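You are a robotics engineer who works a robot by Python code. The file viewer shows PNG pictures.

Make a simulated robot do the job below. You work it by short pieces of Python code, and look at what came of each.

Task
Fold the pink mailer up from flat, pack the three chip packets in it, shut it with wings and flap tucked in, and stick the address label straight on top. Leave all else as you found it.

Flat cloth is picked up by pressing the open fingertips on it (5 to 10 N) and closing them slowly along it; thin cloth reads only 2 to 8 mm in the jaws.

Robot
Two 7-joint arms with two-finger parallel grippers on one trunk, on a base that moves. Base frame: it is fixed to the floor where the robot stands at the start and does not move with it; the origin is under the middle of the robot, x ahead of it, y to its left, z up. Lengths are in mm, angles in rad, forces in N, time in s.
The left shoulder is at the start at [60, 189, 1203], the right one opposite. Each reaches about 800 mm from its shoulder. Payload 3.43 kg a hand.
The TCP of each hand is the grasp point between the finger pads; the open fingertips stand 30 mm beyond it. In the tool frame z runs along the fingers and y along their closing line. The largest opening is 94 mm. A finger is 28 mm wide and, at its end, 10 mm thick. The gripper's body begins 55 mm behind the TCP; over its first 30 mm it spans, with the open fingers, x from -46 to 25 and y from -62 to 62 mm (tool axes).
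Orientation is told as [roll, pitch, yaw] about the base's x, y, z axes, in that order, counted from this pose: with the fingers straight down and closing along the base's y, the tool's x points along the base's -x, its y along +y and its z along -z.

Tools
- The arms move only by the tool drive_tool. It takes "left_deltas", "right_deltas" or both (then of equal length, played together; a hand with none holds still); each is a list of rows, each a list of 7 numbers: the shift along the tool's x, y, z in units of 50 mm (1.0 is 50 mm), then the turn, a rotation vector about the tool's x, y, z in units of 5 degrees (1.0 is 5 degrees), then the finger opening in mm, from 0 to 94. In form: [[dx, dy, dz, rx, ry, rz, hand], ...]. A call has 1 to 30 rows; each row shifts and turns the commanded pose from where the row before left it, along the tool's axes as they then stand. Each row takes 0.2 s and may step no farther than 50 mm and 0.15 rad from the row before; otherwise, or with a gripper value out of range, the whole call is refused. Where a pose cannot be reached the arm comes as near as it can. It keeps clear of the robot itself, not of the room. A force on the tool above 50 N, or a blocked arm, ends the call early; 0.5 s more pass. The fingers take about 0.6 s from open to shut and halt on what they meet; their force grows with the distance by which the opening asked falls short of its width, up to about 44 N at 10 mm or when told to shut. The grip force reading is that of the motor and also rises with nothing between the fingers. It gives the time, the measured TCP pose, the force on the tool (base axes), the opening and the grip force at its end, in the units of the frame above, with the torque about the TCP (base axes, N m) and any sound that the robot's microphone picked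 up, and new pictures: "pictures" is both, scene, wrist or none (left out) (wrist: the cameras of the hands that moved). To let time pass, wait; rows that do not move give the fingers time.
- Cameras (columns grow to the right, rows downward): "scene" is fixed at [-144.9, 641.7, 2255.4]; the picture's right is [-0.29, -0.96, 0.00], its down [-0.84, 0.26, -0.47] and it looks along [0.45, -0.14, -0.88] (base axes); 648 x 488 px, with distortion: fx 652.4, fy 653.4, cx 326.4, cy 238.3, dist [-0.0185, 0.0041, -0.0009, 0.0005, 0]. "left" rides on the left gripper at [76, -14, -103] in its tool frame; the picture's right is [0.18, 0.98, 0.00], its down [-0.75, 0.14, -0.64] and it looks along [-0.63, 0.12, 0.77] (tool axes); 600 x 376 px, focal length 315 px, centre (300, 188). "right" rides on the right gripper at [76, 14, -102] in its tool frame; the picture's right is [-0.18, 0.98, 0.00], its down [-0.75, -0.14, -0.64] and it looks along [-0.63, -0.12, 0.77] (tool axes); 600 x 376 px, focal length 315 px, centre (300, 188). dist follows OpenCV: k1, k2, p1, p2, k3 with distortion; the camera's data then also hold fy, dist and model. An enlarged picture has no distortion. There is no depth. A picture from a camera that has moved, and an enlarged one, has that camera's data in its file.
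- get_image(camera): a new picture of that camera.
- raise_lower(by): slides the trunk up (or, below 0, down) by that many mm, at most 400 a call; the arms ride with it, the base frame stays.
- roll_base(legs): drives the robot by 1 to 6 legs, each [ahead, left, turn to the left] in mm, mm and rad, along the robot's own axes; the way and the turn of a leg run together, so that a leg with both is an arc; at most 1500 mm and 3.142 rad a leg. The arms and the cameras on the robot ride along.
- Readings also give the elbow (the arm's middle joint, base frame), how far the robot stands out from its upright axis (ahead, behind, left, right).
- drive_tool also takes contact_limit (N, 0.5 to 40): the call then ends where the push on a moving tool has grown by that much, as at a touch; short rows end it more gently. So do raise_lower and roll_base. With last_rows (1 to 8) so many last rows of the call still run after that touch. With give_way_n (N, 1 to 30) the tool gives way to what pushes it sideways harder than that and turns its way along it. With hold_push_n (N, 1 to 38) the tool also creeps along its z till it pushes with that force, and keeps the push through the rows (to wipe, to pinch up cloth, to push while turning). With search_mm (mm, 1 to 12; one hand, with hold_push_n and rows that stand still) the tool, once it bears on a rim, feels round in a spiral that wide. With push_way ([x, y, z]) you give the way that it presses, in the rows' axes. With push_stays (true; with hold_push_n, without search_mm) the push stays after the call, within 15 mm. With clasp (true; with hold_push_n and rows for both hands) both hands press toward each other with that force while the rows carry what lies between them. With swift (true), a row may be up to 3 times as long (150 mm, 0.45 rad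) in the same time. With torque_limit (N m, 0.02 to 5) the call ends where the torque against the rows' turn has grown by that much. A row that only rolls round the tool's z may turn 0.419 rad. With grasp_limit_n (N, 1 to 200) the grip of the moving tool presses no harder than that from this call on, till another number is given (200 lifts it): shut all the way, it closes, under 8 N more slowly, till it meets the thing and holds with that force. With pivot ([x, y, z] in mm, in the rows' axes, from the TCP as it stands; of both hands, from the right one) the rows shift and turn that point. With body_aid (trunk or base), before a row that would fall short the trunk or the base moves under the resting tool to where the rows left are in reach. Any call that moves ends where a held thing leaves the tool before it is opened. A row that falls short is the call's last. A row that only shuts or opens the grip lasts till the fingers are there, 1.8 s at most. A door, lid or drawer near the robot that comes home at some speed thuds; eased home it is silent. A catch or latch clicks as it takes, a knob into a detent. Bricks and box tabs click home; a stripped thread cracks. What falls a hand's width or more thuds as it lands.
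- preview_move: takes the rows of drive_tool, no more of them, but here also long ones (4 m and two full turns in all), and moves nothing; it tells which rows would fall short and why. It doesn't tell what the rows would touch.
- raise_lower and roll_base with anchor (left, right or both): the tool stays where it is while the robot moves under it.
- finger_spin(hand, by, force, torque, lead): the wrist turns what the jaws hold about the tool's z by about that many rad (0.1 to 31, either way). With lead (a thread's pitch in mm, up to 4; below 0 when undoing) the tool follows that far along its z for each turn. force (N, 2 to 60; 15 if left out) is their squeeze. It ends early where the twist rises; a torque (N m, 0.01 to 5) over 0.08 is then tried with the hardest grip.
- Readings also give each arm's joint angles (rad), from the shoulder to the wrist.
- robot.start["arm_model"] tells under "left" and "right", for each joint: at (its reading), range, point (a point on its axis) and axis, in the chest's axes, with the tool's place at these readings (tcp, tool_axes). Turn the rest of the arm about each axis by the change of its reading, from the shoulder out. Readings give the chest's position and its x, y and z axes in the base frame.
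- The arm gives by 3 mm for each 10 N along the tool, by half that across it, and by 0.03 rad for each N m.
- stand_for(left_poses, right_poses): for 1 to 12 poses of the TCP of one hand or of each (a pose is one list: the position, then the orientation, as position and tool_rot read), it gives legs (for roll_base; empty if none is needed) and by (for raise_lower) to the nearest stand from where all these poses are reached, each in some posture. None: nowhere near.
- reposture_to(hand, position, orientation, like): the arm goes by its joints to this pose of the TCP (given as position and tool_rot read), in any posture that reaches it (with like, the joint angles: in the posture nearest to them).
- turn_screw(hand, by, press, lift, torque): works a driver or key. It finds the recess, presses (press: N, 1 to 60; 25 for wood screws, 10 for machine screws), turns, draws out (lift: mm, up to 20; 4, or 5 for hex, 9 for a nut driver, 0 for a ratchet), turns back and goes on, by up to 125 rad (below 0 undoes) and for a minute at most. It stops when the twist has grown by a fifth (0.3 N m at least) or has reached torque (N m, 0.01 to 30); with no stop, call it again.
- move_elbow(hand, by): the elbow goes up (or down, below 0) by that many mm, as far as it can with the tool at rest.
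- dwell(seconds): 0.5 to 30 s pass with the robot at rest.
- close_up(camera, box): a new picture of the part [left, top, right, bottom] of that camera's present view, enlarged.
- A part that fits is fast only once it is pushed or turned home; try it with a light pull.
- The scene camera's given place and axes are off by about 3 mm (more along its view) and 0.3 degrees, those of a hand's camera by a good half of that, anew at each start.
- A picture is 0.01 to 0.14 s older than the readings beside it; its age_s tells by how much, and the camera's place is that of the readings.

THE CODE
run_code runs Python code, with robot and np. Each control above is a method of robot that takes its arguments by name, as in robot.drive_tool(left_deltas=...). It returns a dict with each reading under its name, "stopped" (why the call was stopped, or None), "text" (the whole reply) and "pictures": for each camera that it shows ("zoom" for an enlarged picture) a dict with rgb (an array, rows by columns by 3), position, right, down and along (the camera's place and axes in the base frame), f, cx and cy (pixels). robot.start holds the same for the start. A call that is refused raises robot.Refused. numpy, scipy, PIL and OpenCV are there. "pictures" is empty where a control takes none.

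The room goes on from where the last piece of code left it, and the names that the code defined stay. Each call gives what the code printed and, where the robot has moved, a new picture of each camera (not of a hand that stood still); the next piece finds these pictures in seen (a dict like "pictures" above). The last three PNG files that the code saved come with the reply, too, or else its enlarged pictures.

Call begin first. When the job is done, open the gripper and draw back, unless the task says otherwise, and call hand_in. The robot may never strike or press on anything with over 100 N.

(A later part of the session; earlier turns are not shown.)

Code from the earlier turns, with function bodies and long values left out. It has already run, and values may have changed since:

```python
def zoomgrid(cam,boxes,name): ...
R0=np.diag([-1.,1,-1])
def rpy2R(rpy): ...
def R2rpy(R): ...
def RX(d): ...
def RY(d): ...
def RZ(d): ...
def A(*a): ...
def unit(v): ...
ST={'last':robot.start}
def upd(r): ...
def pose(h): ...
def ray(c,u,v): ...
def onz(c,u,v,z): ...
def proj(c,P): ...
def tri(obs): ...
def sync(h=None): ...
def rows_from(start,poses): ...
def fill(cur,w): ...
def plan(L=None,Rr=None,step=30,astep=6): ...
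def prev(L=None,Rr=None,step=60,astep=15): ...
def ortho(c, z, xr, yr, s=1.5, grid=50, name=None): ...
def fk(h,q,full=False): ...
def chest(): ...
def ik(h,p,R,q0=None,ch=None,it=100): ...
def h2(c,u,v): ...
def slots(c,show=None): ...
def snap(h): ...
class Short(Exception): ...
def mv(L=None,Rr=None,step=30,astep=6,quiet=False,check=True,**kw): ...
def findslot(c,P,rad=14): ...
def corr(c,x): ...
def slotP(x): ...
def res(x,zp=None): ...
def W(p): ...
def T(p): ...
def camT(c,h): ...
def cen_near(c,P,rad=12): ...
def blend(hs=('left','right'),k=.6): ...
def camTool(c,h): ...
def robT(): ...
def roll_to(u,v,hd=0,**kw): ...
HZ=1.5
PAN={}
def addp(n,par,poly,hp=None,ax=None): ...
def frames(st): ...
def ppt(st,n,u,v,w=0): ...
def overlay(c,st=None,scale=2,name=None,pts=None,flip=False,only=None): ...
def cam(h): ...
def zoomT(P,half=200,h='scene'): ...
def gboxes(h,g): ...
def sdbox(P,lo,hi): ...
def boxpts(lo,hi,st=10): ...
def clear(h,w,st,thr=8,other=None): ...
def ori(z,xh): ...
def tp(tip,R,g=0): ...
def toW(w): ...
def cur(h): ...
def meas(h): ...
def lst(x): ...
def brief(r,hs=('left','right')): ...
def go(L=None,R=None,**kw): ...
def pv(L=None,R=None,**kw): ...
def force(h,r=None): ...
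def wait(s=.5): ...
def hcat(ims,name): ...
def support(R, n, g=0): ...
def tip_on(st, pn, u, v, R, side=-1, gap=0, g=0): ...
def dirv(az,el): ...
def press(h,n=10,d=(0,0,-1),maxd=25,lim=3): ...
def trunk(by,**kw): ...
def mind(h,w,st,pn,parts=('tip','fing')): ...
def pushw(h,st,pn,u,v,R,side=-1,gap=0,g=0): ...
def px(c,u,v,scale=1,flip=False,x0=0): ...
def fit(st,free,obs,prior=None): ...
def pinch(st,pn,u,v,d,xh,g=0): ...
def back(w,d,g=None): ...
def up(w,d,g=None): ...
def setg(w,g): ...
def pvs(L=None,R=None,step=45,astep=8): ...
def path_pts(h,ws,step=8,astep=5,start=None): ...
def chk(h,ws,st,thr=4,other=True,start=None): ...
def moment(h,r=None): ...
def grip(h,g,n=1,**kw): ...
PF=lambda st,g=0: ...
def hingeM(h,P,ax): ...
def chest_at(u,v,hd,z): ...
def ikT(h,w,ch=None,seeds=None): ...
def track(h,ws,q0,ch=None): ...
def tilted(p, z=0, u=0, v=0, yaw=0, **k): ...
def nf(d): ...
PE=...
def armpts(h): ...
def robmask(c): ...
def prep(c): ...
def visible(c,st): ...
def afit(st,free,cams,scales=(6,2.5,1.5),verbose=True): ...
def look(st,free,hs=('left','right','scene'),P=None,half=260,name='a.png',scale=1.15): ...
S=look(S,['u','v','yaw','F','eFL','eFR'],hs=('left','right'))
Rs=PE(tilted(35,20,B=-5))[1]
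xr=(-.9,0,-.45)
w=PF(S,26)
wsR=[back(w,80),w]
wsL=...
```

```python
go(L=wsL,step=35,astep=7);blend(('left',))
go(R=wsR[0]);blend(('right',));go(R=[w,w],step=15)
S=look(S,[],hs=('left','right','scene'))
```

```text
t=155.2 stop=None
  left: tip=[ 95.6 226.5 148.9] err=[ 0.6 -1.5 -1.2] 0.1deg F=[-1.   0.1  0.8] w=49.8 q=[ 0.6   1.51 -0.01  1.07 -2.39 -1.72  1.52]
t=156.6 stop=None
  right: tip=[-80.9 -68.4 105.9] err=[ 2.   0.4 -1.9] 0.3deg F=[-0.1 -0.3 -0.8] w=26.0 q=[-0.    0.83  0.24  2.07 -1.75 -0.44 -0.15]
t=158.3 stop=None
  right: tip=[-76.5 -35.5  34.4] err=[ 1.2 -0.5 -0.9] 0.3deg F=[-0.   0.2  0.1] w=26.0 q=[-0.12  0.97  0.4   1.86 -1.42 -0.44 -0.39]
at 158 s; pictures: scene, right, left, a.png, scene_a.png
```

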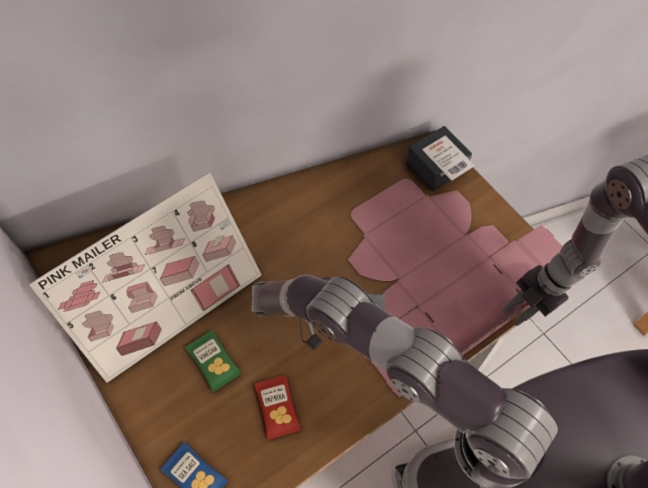

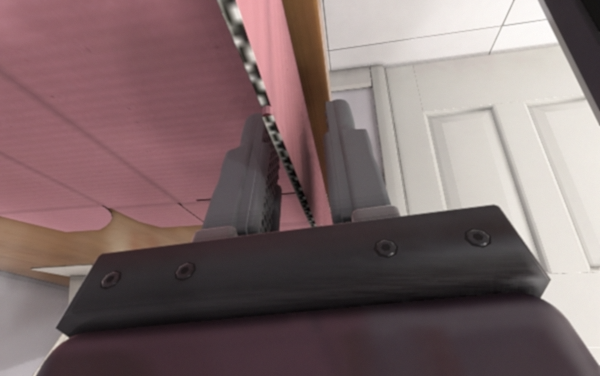

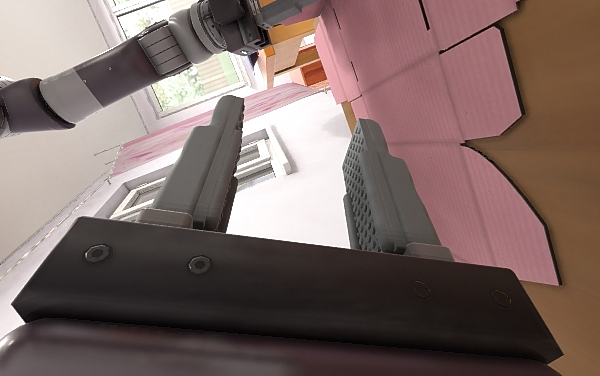

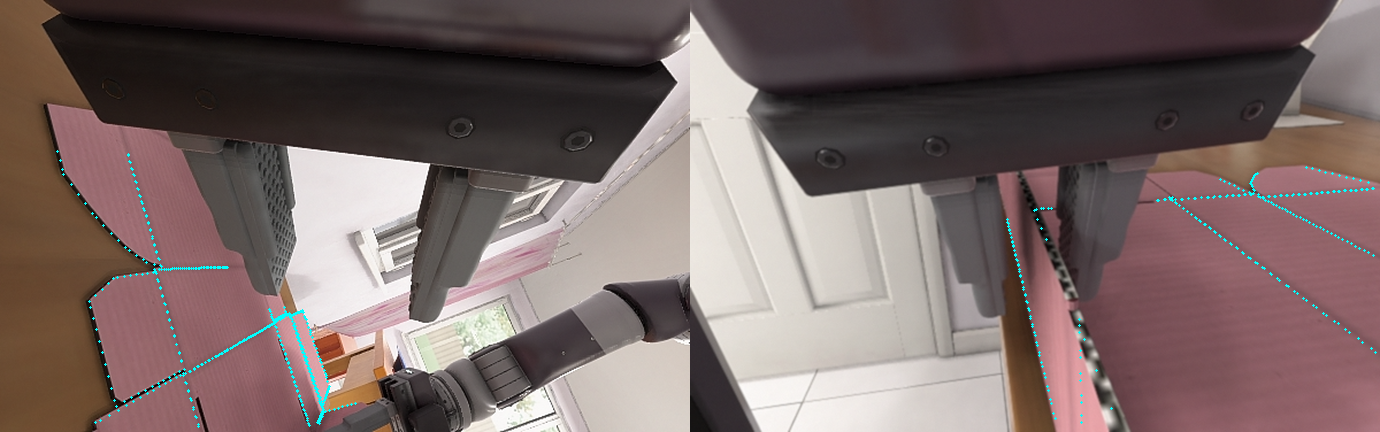

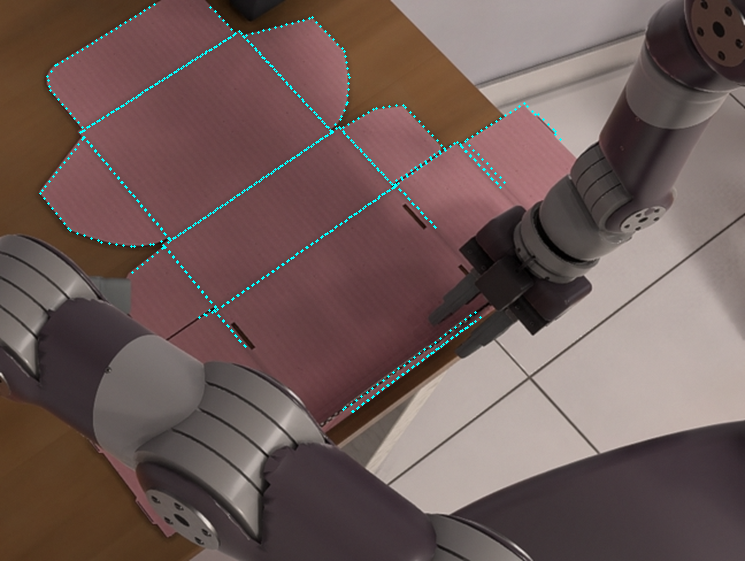

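```python
ws1=[PF(dict(S,F=t,z=-1)) for t in(95,105,115,123,123,110,100,88)]
ws2=[PF(dict(S,F=t,z=z)) for t,z in((78,0),(68,4),(58,10),(48,15))]
print(pvs(R=ws1+ws2))
grip('right',0,2)
go(R=ws1)
go(R=ws2,astep=3)
wait(1);print(hingeM('right',A(-75,0,16.5),A(0,1,0)),force('right'))
hcat([overlay(cam('left'),tilted(20,15,u=-1.5,F=68,B=-5,lid=-3),1.2),overlay(cam('right'),tilted(20,15,u=-1.5,F=68,B=-5,lid=-3),1.2,flip=True)],'a.png')
```

```text
ok
t=159.1 stop=None
  right: tip=[-76.8 -35.2  34.7] err=[ 0.9 -0.2 -0.7] 0.3deg F=[ 0.1 -0.3  1. ] w=6.8 q=[-0.12  0.97  0.4   1.86 -1.42 -0.45 -0.39]
t=162.7 stop=None
  right: tip=[-76.9 -36.   34.4] err=[-0.4 -0.9 -0.1] 0.5deg F=[ 0.6 -0.9  1.7] w=6.8 q=[-0.12  1.01  0.32  1.88 -1.5  -0.43 -0.29]
t=166.3 stop=None
  right: tip=[-98.7 -36.2  42.9] err=[-0.5 -1.1  1.1] 0.3deg F=[-0.9  0.7 -0.5] w=6.8 q=[ 0.08  0.97  0.91  1.8  -0.73 -1.19 -1.63]
0.07202494170006929 [-0.18  -0.067 -0.19 ]
at 167 s; pictures: scene, right, a.png
```

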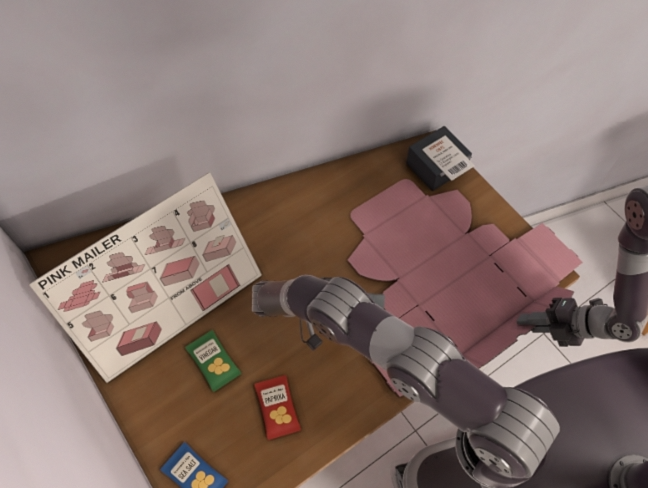

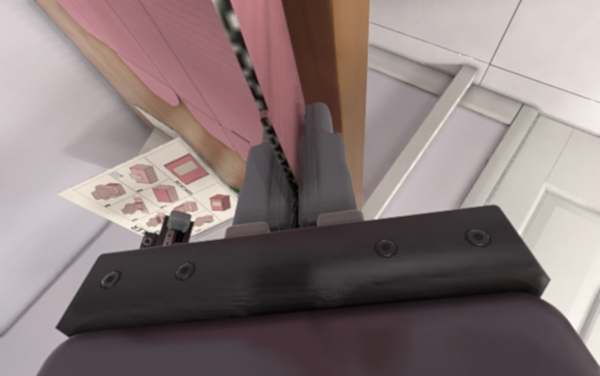

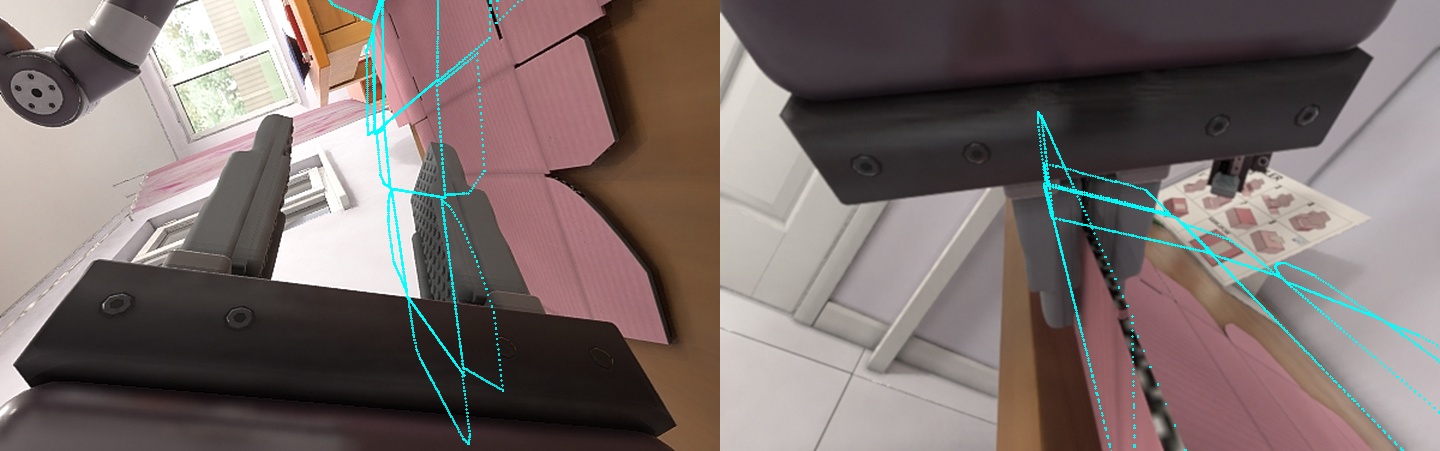

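```python
def swung(b,Fabs,u=-1.5,dz=0,**k):
    # floor panel swung up by b about the back crease, back wall flat on the table
    R=RY(b);t=A(u+74,0,HZ+dz)-R@A(74,0,HZ)
    return dict(u=t[0],v=0,z=t[2],pitch=b,B=b,F=Fabs-b,**k)
RLp=ori((-.12,-.55,-.82),(0,1,0))
wL=tp((132,62,9),RLp,0)
seq=[swung(b,f) for b,f in((6,50),(15,55),(30,62),(45,70),(60,78),(75,86),(85,92))]
print([clear('left',wL,s,12,PF(s)) for s in seq[-2:]])
wsL=[tp((120,170,110),ori(dirv(-105,35),(-.4,.5,-.7)),0),up(wL,35)]
print(chk('left',wsL,swung(0,48),10),pvs(L=wsL+[wL]),pvs(R=[PF(swung(0,48))]+[PF(s) for s in seq]))
```

```text
[{'tip+:B': -1.1, 'tip-:B': -0.1, 'tip+:lid': 10.9, 'tip+:table': -0.1, 'tip-:table': 1.3}, {'tip+:B': -1.1, 'tip-:B': -0.1, 'tip+:lid': 10.9, 'body:oL': 11.4, 'tip+:table': -0.1, 'tip-:table': 1.3}]
{} ok ok
at 167 s; pictures: scene
```

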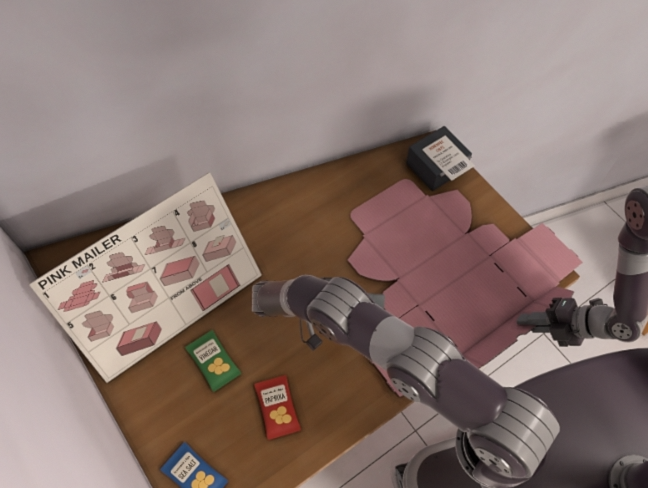

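```python
go(R=[PF(swung(0,48))],L=wsL,step=20)
blend(('left',))
press('left',14,maxd=45)
def armclear(h,st,q=None):
    if q is None:P=armpts(h)
    else:
        cp,cR=chest();P=T(cp+fk(h,q,True)[2]@cR.T)
    F=frames(st);out={}
    for n,p in PAN.items():
        X=p['pts']@F[n][0].T+F[n][1]
        for nm,i,j,r_ in(('upper',2,3,62),('fore',3,5,48)):
            a,b=P[i],P[j];t=np.clip((X-a)@(b-a)/((b-a)@(b-a)),0,1);d=np.linalg.norm(X-a-t[:,None]*(b-a),axis=1).min()-r_
            if d<40:out[nm+':'+n]=round(float(d))
    return out
print(armpts('left').round(),[armclear('left',s) for s in seq])
S=look(dict(S,F=48),['u','v','yaw'],hs=('left','scene'))
```

```text
t=170.9 stop=None
  left: tip=[132.6  62.   42.6] err=[ 0.6  0.  -1.4] 0.2deg F=[-0.1  0.3 -0.3] w=0.0 q=[ 0.1   1.25  0.2   1.33 -2.04 -0.69  0.84]
  right: tip=[-96.6 -36.   28.1] err=[ 1.5 -0.9  1.2] 0.3deg F=[-0.3 -0.1  0.5] w=6.8 q=[ 0.07  1.03  0.91  1.74 -0.73 -1.2  -1.63]
t=175.2 stop=stopped in row 19 (left hand): the force on the tool changed by as much as was asked; the commanded pose now lies on the row's line, as far along as the tool got
  left: tip=[132.8  61.5  11. ] err=[ 0.4 -0.5 12.8] 0.1deg F=[0.4 0.3 1. ] w=0.0 q=[ 0.11  1.35  0.19  1.25 -2.03 -0.69  0.82]
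t=177.6 stop=None
  left: tip=[131.7  60.6  10.1] err=[-1.1 -0.8  4.2] 0.3deg F=[-3.4 -0.6 13.7] w=0.0 q=[ 0.11  1.36  0.19  1.24 -2.04 -0.7   0.83]
[[-273.  284.  344.]
 [-273.  284.  444.]
 [-121.  252.  477.]
 [  35.  219.  446.]
 [  96.  206.  377.]
 [ 159.  193.  205.]
 [ 151.  154.  147.]] [{}, {}, {}, {}, {}, {}, {'fore:eFL': 37}]
{'u': -1.5, 'v': 4.1, 'yaw': -0.1} inl 0.69 1211
at 178 s; pictures: scene, right, left, a.png, scene_a.png
```

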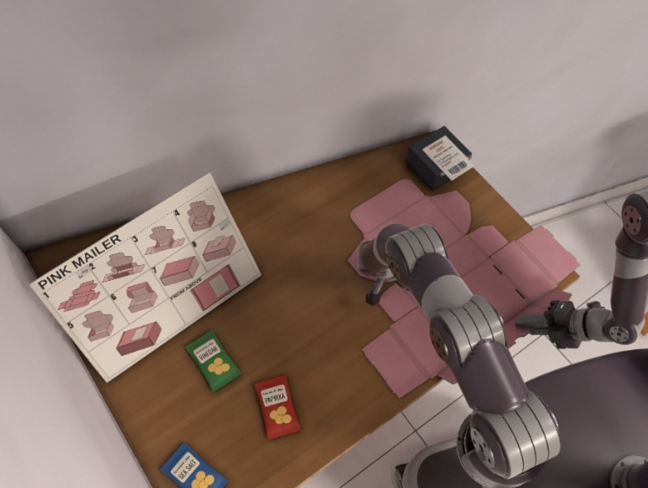

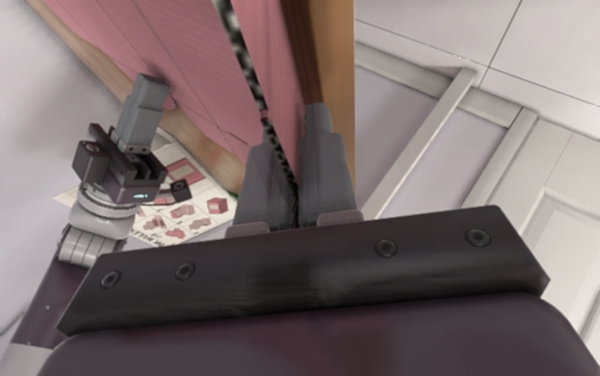

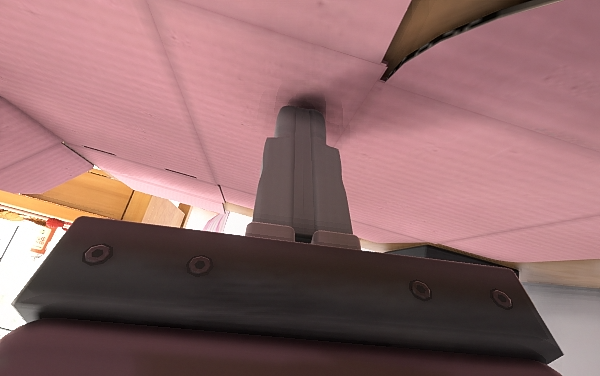

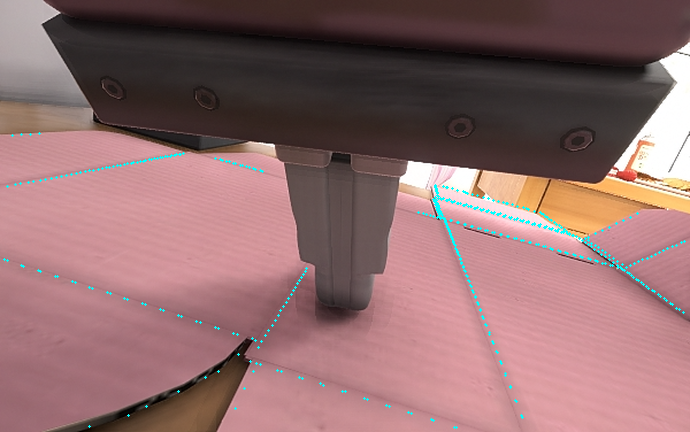

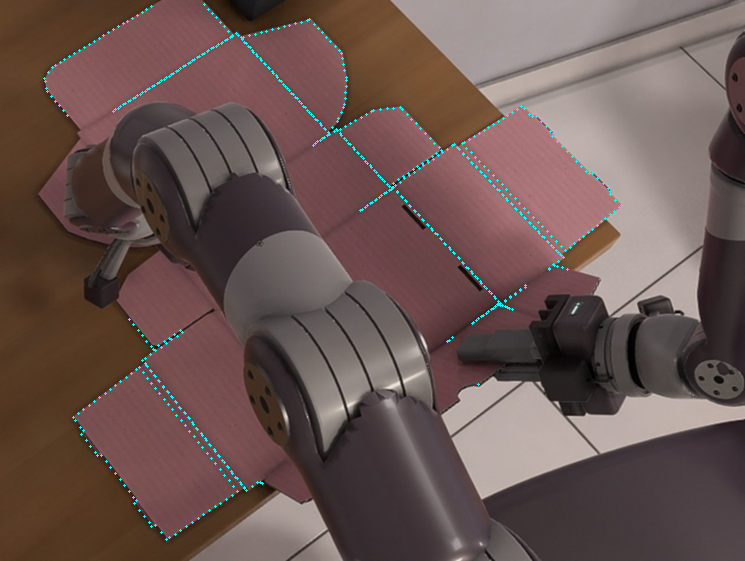

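```python
S['v']=0;S['yaw']=0
bf=lambda b:float(np.interp(b,[0,15,30,45,60,75,85],[48,55,62,70,78,86,92]))
b0=0
for b in(25,50,70,85):
    r=go(R=[PF(swung(x,bf(x),dz=-.5)) for x in np.linspace(b0,b,6)[1:]],step=12,quiet=True);b0=b;wait(.5);print(b,end=' ');brief(ST['last'])
    if np.linalg.norm(force('right'))>15 or r['stopped']:break
s=look(swung(b0,bf(b0)),[],hs=('left','right','scene'))
```

```text
25 t=180.6 stop=None
  left: tip=[133.5  62.9  11.8] err=[0.7 1.6 5.9] 0.4deg F=[-3.4 -0.4 18.4] w=0.0 q=[ 0.11  1.36  0.19  1.24 -2.04 -0.7   0.83]
  right: tip=[-80.4 -37.8  93.1] err=[-1.4 -2.8  0.3] 0.4deg F=[-0.8 -0.1 -2.7] w=6.8 q=[-0.02  0.72  0.73  2.01 -0.78 -0.87 -1.31]
50 t=183.5 stop=None
  left: tip=[133.7  62.9  11.3] err=[0.8 1.5 5.4] 0.5deg F=[-2.9 -0.1 16.5] w=0.0 q=[ 0.11  1.36  0.19  1.23 -2.04 -0.7   0.83]
  right: tip=[-35.  -37.5 147.3] err=[-1.9 -2.5  0.6] 0.7deg F=[-2.6 -1.4 -2. ] w=6.9 q=[-0.11  0.7   0.31  2.09 -1.3  -0.5  -0.54]
70 t=186.3 stop=None
  left: tip=[133.   62.8  10. ] err=[0.2 1.4 4.1] 0.5deg F=[-2.7 -0.2 15.2] w=0.0 q=[ 0.11  1.36  0.19  1.24 -2.04 -0.69  0.83]
  right: tip=[ 16.3 -36.3 174.3] err=[-1.5 -1.2  0.5] 0.4deg F=[-2.4 -2.1 -0.6] w=6.9 q=[-0.16  0.87 -0.04  1.96 -2.16 -0.54  0.48]
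85 t=188.2 stop=None
  left: tip=[133.1  62.9   9.8] err=[0.3 1.5 3.9] 0.3deg F=[-2.4 -0.3 14.2] w=0.0 q=[ 0.11  1.36  0.19  1.24 -2.04 -0.69  0.83]
  right: tip=[ 59.2 -36.4 183.2] err=[-1.4 -1.2  0.9] 0.6deg F=[-2.  -2.7 -0.2] w=6.9 q=[-0.19  1.03 -0.15  1.66 -2.54 -0.8   0.97]
at 188 s; pictures: scene, right, a.png, scene_a.png
```

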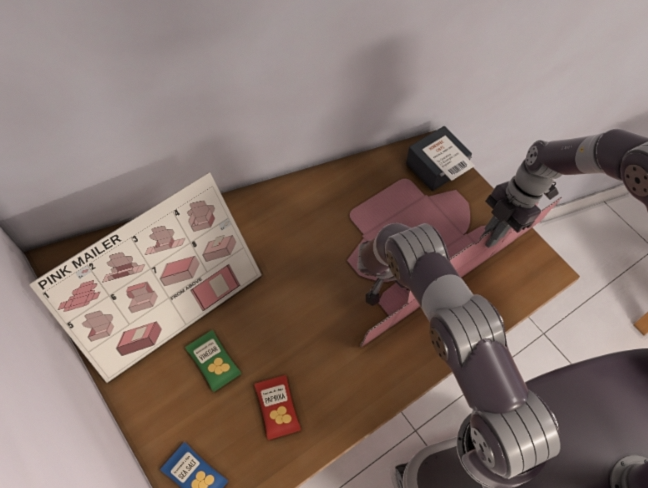

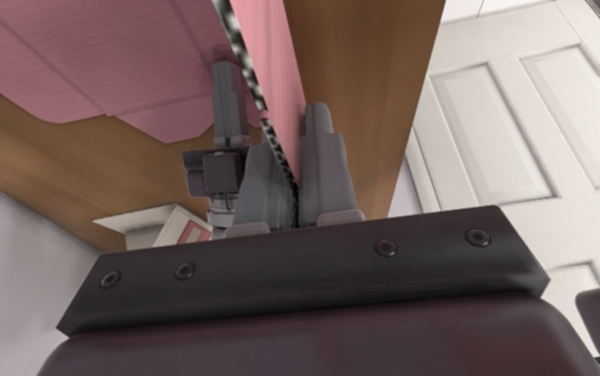

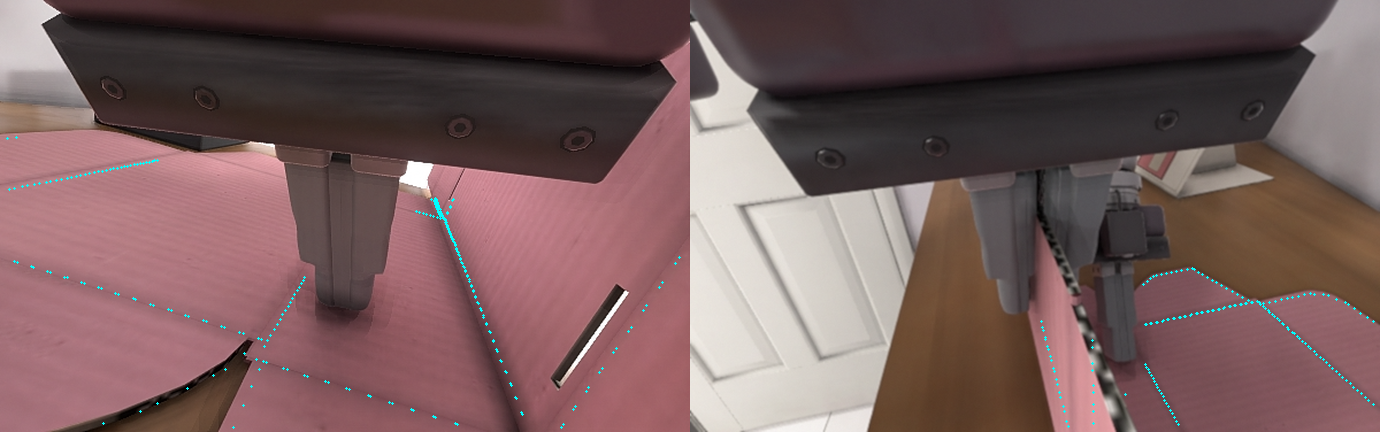

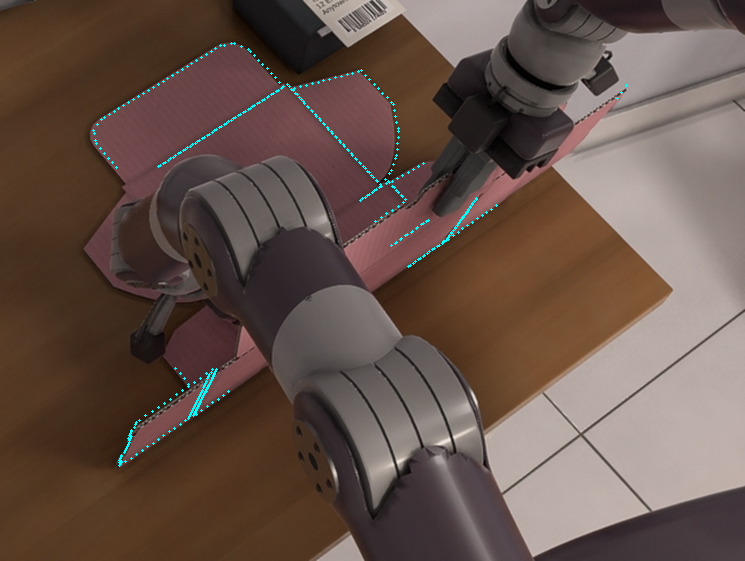

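```python
a=34;ED=(-np.sin(np.radians(a)),-np.cos(np.radians(a)))
go(R=[PF(swung(x,90,dz=-.5)) for x in np.linspace(85,60,6)[1:]],step=12)
wst=back(PE(dict(u=-1.5,B=52),50),88)
wsL=[back(cur('left'),50),tp((150,170,95),ori(dirv(-108,38),(-.4,.5,-.7)),0),wst]
print(chk('left',wsL,swung(60,90),10),pvs(L=wsL))
print([clear('left',wst,dict(swung(b,90),B=52),15) for b in(50,35,20,0)])
```

```text
t=191.2 stop=None
  right: tip=[ -0.7 -35.9 163.4] err=[ 0.8 -0.7  0.3] 0.4deg F=[-0.6 -2.1 -1.8] w=6.8 q=[-0.17  0.9  -0.04  1.93 -2.31 -0.59  0.67]
{'tip+:B': (1.0, 0), 'tip-:B': (1.8, 0), 'tip+:lid': (9.6, 0), 'tip+:table': (2.6, 0), 'tip-:table': (4.0, 0)} ok
[{}, {}, {}, {}]
at 191 s; pictures: scene, right
```

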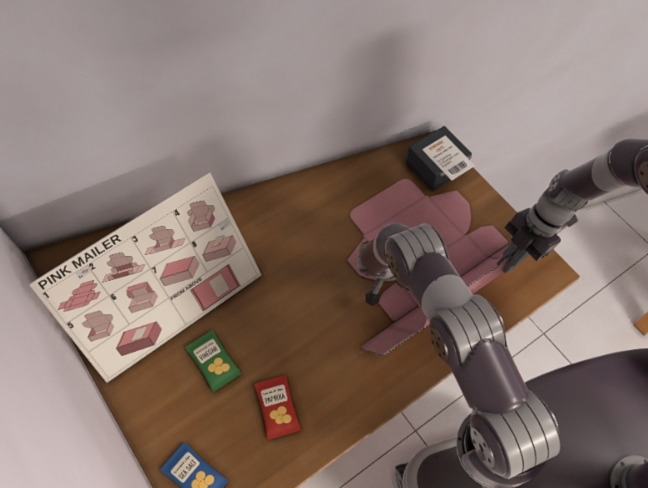

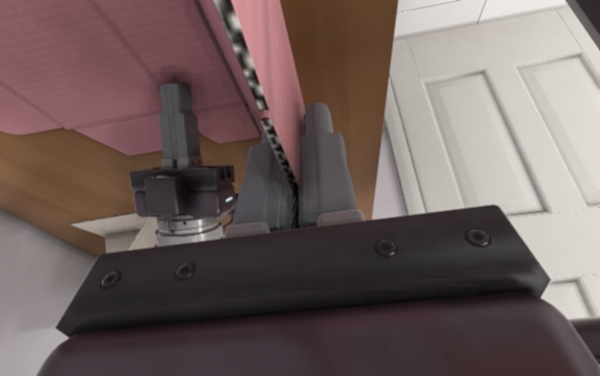

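```python
go(L=wsL,step=20);blend(('left',))
go(R=[PF(swung(x,90,dz=-.5)) for x in np.linspace(60,0,16)[1:]],step=12)
wait(1)
S=look(dict(u=-1.5,v=0,yaw=0,F=90,B=50,lid=-3),[],hs=('left','right','scene'),P=(60,0,80))
```

```text
t=193.9 stop=None
  left: tip=[134.3 207.9  79.1] err=[1.9 0.9 1.1] 0.2deg F=[-0.1 -0.4  0.3] w=49.4 q=[ 0.56  1.64 -0.01  0.9  -2.33 -1.51  1.24]
t=197.3 stop=None
  right: tip=[-73.3 -35.8  37.2] err=[ 2.1 -0.8  2.2] 0.3deg F=[-0.3 -0.3  7.1] w=6.8 q=[-0.13  1.05  0.3   1.84 -1.63 -0.43 -0.14]
at 198 s; pictures: scene, right, left, a.png, scene_a.png
```

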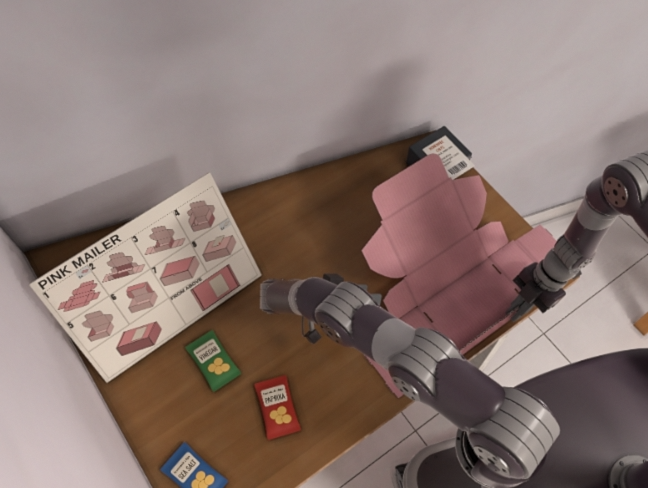

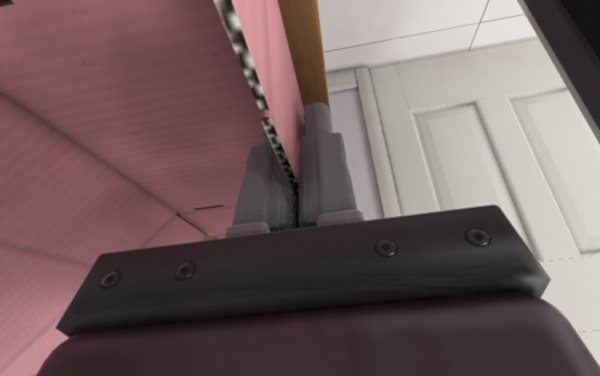

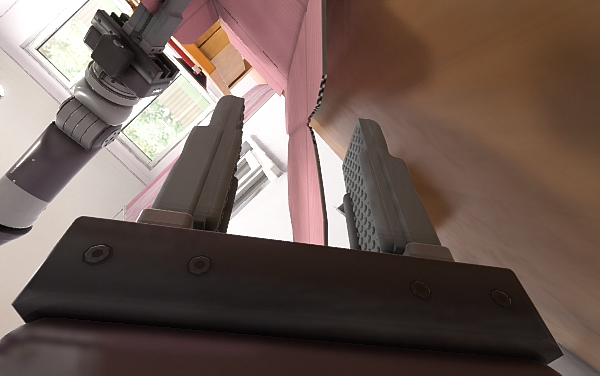

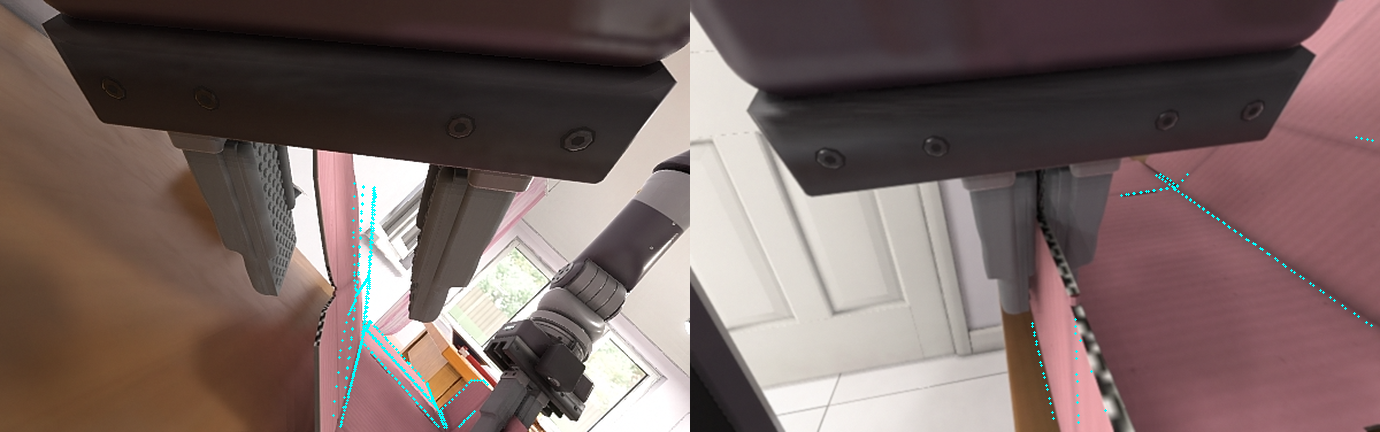

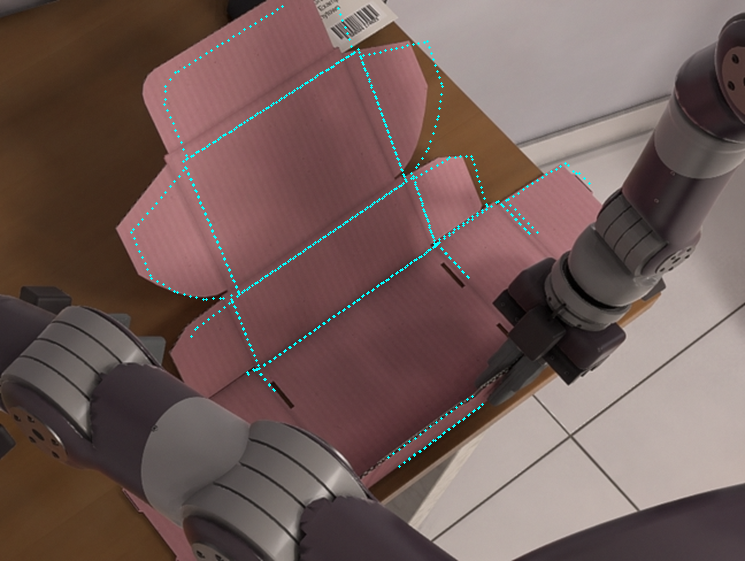

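```python
S=look(dict(S,B=43,lid=-3),['u','v','yaw','B','lid'],hs=('left','right','scene'),P=(60,0,80))
w=PE(dict(S,B=S['B']+9),40)
IGN=();print(clear('left',w,S,12),chk('left',[back(w,80),w],S,8))
for b in(55,75,90,105,122):
    s=dict(S,B=b,lid=0);IGN=('eBL',);print(b,nf(clear('left',PE(s),s,12,cur('right'))),clear('right',cur('right'),s,20).keys())
```

```text
{'u': 1.1, 'v': 3.3, 'yaw': -0.3, 'B': 42.4, 'lid': -1.6} inl 0.72 1390
{'tip+:eBL': 6.5, 'fing+:eBL': 6.6, 'body:wL': 7.6, 'tip+:table': 11.2} {'tip+:eBL': (6.5, 8), 'fing+:eBL': (6.6, 11), 'body:wL': (7.6, 11)}
55 {'body:wL': 8.6} dict_keys(['tip+:F', 'fing+:F', 'fbase+:F', 'tip-:F', 'fing-:F', 'fbase-:F', 'body:F'])
75 {'body:wL': 8.6} dict_keys(['tip+:F', 'fing+:F', 'fbase+:F', 'tip-:F', 'fing-:F', 'fbase-:F', 'body:F'])
90 {'body:wL': 8.6} dict_keys(['tip+:F', 'fing+:F', 'fbase+:F', 'tip-:F', 'fing-:F', 'fbase-:F', 'body:F'])
105 {'body:wL': 8.6} dict_keys(['tip+:F', 'fing+:F', 'fbase+:F', 'tip-:F', 'fing-:F', 'fbase-:F', 'body:F'])
122 {'body:wL': 8.6, 'cam:iL': 9.9} dict_keys(['tip+:F', 'fing+:F', 'fbase+:F', 'tip-:F', 'fing-:F', 'fbase-:F', 'body:F', 'body:lid', 'body2:lid', 'wrist:lid', 'body2:flap', 'wrist:flap', 'body:wR', 'body2:wR', 'wrist:wR'])
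at 198 s; pictures: a.png, scene_a.png
```

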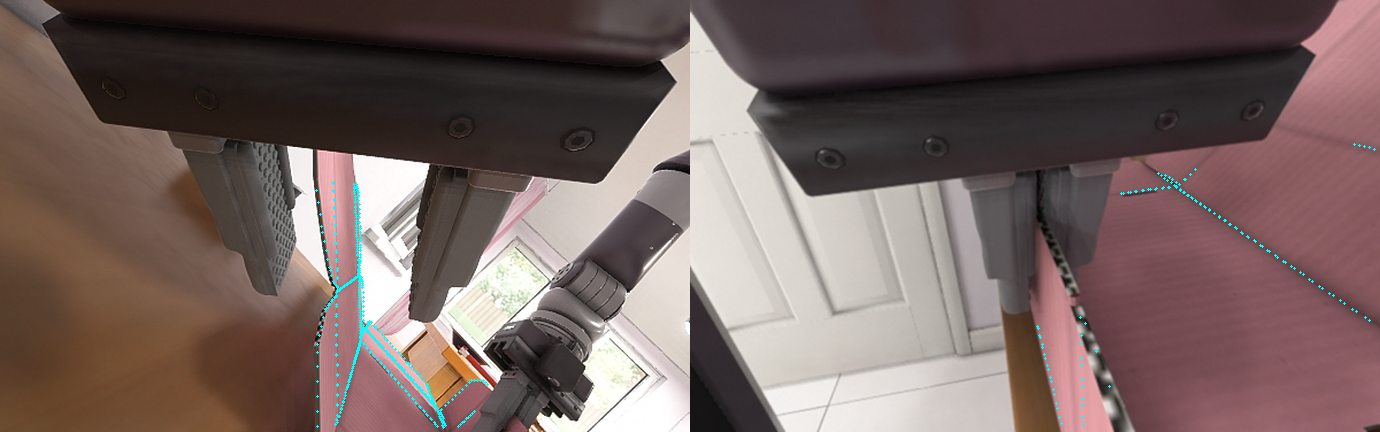

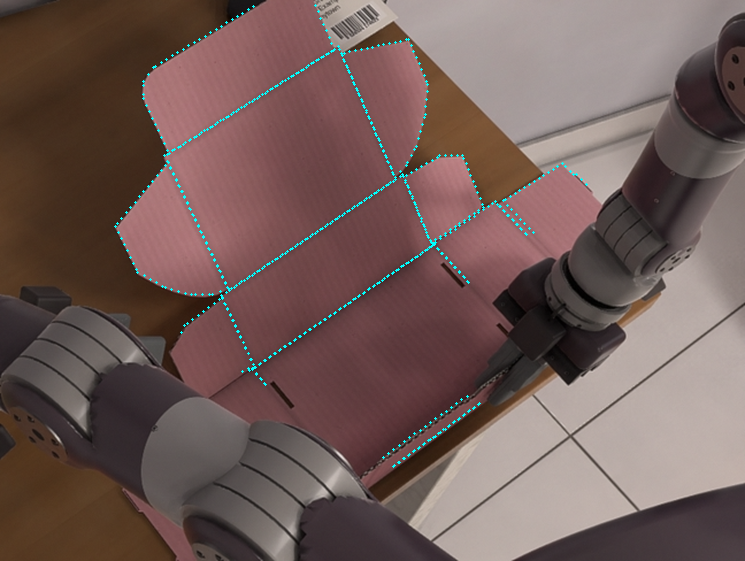

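```python
SR=dict(u=-1.5,v=0,yaw=0)
go(R=[PF(dict(SR,F=t,z=0)) for t in(98,106,114,122,122,110,100,90)])
S.update(u=0,v=2.5,yaw=0)
w=PE(dict(S,B=51),42)
go(L=[back(w,80)]);blend(('left',));go(L=[w,w],step=12)
s=look(S,[],hs=('left','right'))
```

```text
t=201.7 stop=None
  right: tip=[-72.2 -34.2  35.9] err=[3.3 1.  0.5] 0.3deg F=[ 1.3 -0.1  0.9] w=6.8 q=[-0.13  1.06  0.28  1.85 -1.65 -0.43 -0.13]
t=202.5 stop=None
  left: tip=[132.6 204.6  73.5] err=[ 0.2  1.8 -0. ] 0.3deg F=[-0.6 -0.8 -0.2] w=42.3 q=[ 0.55  1.67 -0.02  0.87 -2.32 -1.52  1.25]
t=204.4 stop=None
  left: tip=[103.3 135.2  39.7] err=[-0.9 -1.3  0.9] 0.1deg F=[ 0.2  0.2 -0.1] w=42.3 q=[ 0.42  1.65  0.08  0.97 -2.2  -1.36  1.17]
at 204 s; pictures: scene, left, a.png
```

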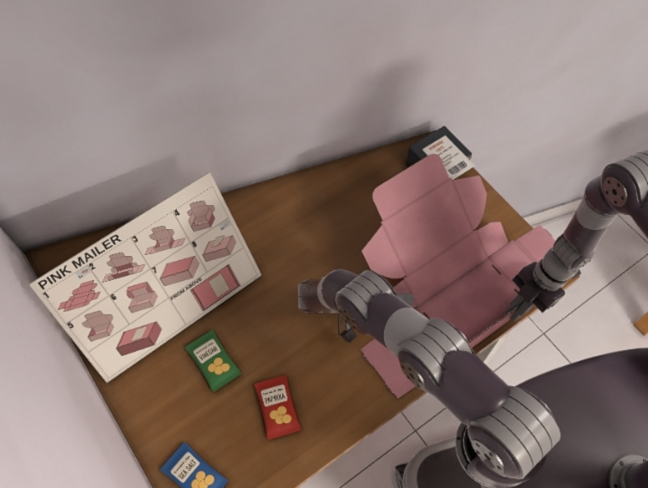

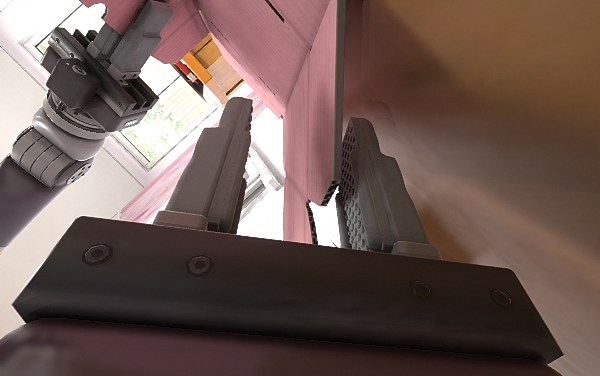

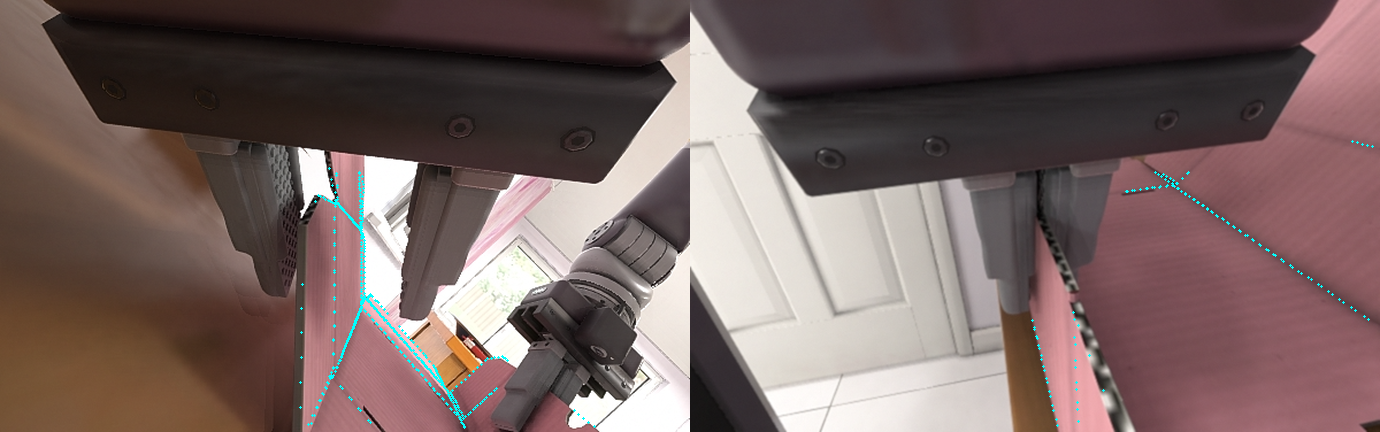

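```python
grip('left',0,2)
grip('right',26,2);blend(('right',))
wv=tp((-75,-290,130),ori(dirv(90,55),(0,-1,0)),26)
wsR=[back(cur('right'),80),wv]
print(chk('right',wsR,dict(S,B=51),6),pvs(R=wsR),clear('right',wv,dict(S,B=125),30))
go(R=wsR,step=20);blend(('right',))
b0=51
for b in(75,95):
    r=go(L=[PE(dict(S,B=x,z=-.5)) for x in np.linspace(b0,b,6)[1:]],quiet=True,astep=4);b0=b;wait(.5);print(b,hingeM('left',A(74,0,1.5),A(0,-1,0)),end=' ');brief(ST['last'],('left',))
s=look(dict(S,B=95,lid=0),['u','v','yaw','B','lid','F'],hs=('left','right','scene'),P=(40,0,120))
```

```text
t=205.8 stop=None
  left: tip=[102.6 135.1  39.4] err=[-1.6 -1.4  0.7] 0.2deg F=[ 0.6  1.  -0.4] w=6.0 q=[ 0.42  1.65  0.08  0.98 -2.2  -1.36  1.17]
t=207.0 stop=None
  right: tip=[-73.8 -35.4  36.6] err=[ 1.7 -0.4  1.1] 0.2deg F=[-0.4 -0.2  0.4] w=25.9 q=[-0.13  1.07  0.28  1.85 -1.65 -0.43 -0.13]
{} ok {}
t=211.2 stop=None
  right: tip=[ -76.7 -290.   131.2] err=[-1.8  0.   1.2] 0.2deg F=[-0.2 -0.2 -0.4] w=25.9 q=[ 0.52  1.19 -0.08  1.52 -2.68 -1.04  0.39]
75 -0.11086044238896124 t=214.2 stop=None
  left: tip=[ 83.5 133.8  47.3] err=[-2.8 -2.7 -0.1] 0.4deg F=[-0.2  0.   0.6] w=6.0 q=[ 0.44  1.33  0.31  1.33 -1.96 -1.06  0.51]
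95 -0.17634233074066094 t=216.8 stop=None
  left: tip=[ 68.5 135.4  48.5] err=[-1.3 -1.2 -0.2] 0.4deg F=[-0.3 -0.2  1.1] w=6.0 q=[ 0.46  1.18  0.51  1.47 -1.64 -0.98 -0.12]
{'u': -0.6, 'v': 5.4, 'yaw': 0.5, 'B': 95.3, 'lid': -1.4, 'F': 84.7} inl 0.73 1719
at 217 s; pictures: scene, right, left, a.png, scene_a.png
```

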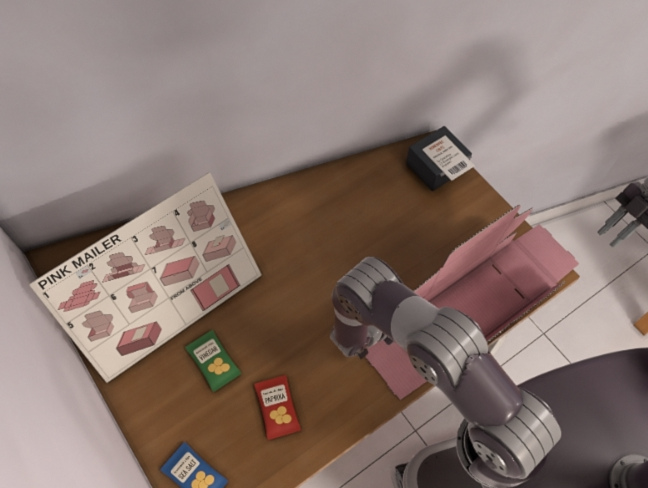

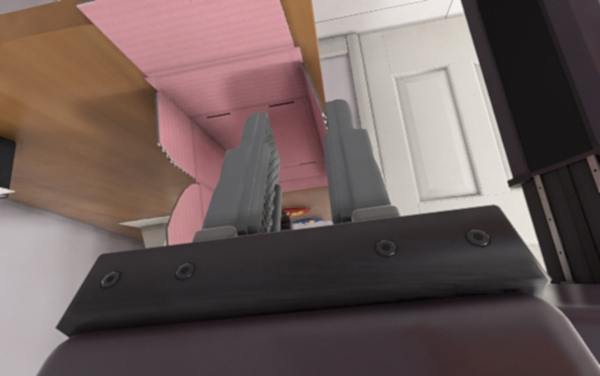

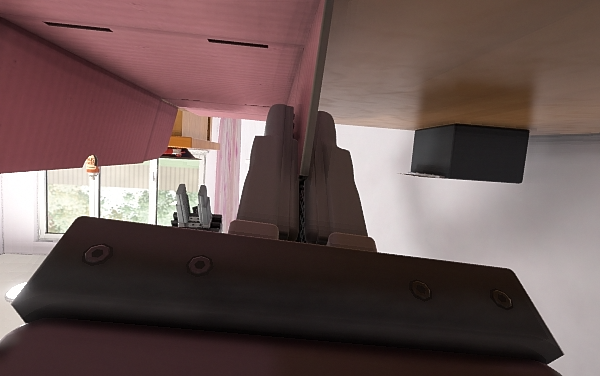

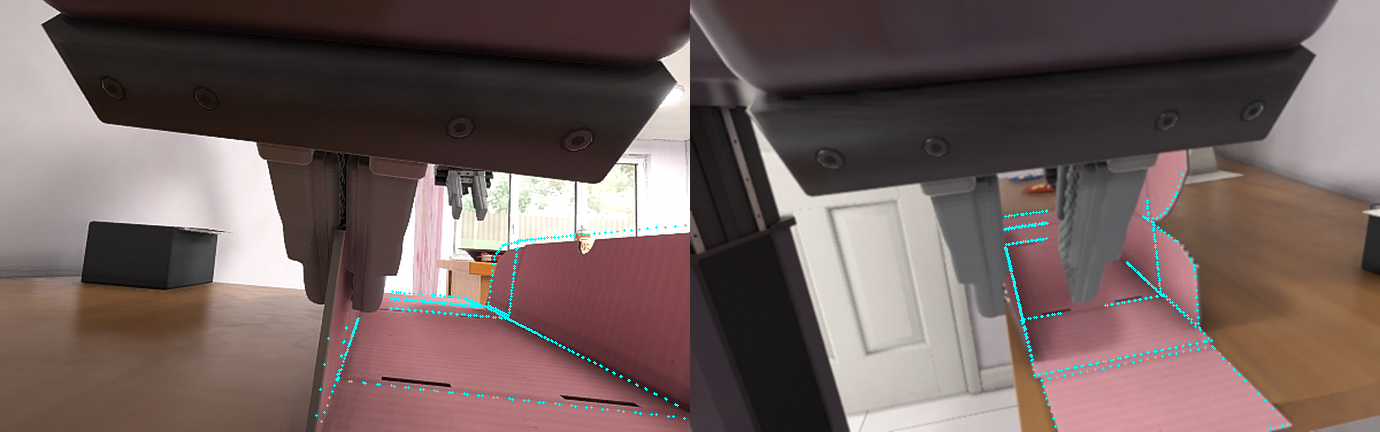

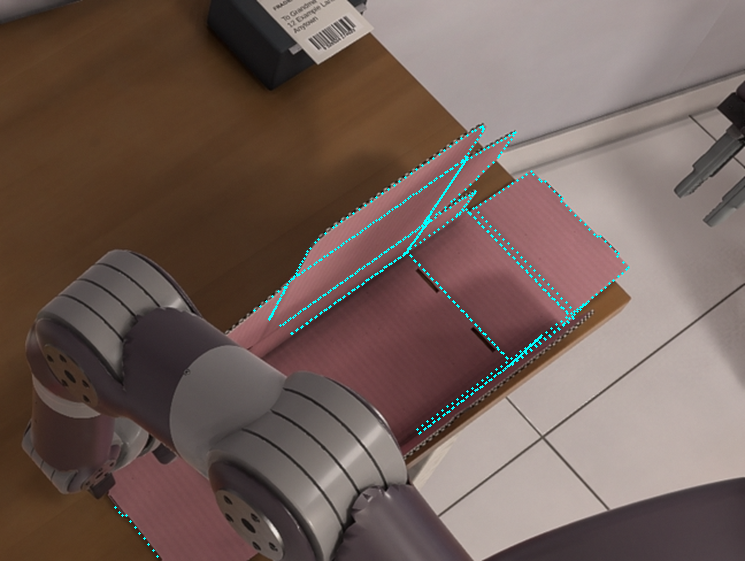

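```python
s=afit(dict(S,B=95,lid=-1,F=76,u=-.5,v=4),['F'],list(ST['cs'].values()))
print(armclear('left',dict(S,B=122,lid=3)))
r=go(L=[PE(dict(S,B=x,z=-1)) for x in np.linspace(95,120,7)[1:]],astep=4)
ms=[]
for k in range(24):
    wait(.5);ms.append(hingeM('left',A(74,0,1.5),A(0,-1,0)))
print(np.round(ms,2),np.round(np.mean(np.reshape(ms,(4,6)),1),3))
s=look(dict(s,B=120,lid=1),['u','v','yaw','B','lid','F'],hs=('left','right','scene'),P=(0,0,120))
```

```text
{'F': 78.0} inl 0.72 1698
{}
t=219.8 stop=None
  left: tip=[ 48.4 135.7  42.8] err=[-1.6 -0.8  0.8] 0.2deg F=[ 0.1 -1.6  3.9] w=6.0 q=[ 0.5   1.13  0.76  1.48 -1.3  -1.11 -0.86]
[-0.11 -0.19 -0.18 -0.15 -0.19 -0.17 -0.1  -0.17 -0.2  -0.15 -0.16 -0.14
 -0.12 -0.14 -0.11 -0.1  -0.16 -0.14 -0.12 -0.08 -0.12 -0.12 -0.12 -0.15] [-0.165 -0.152 -0.128 -0.121]
{'u': -0.4, 'v': 3.2, 'yaw': 1.0, 'B': 120.9, 'lid': -0.9, 'F': 77.9} inl 0.67 1506
at 232 s; pictures: scene, left, a.png, scene_a.png
```

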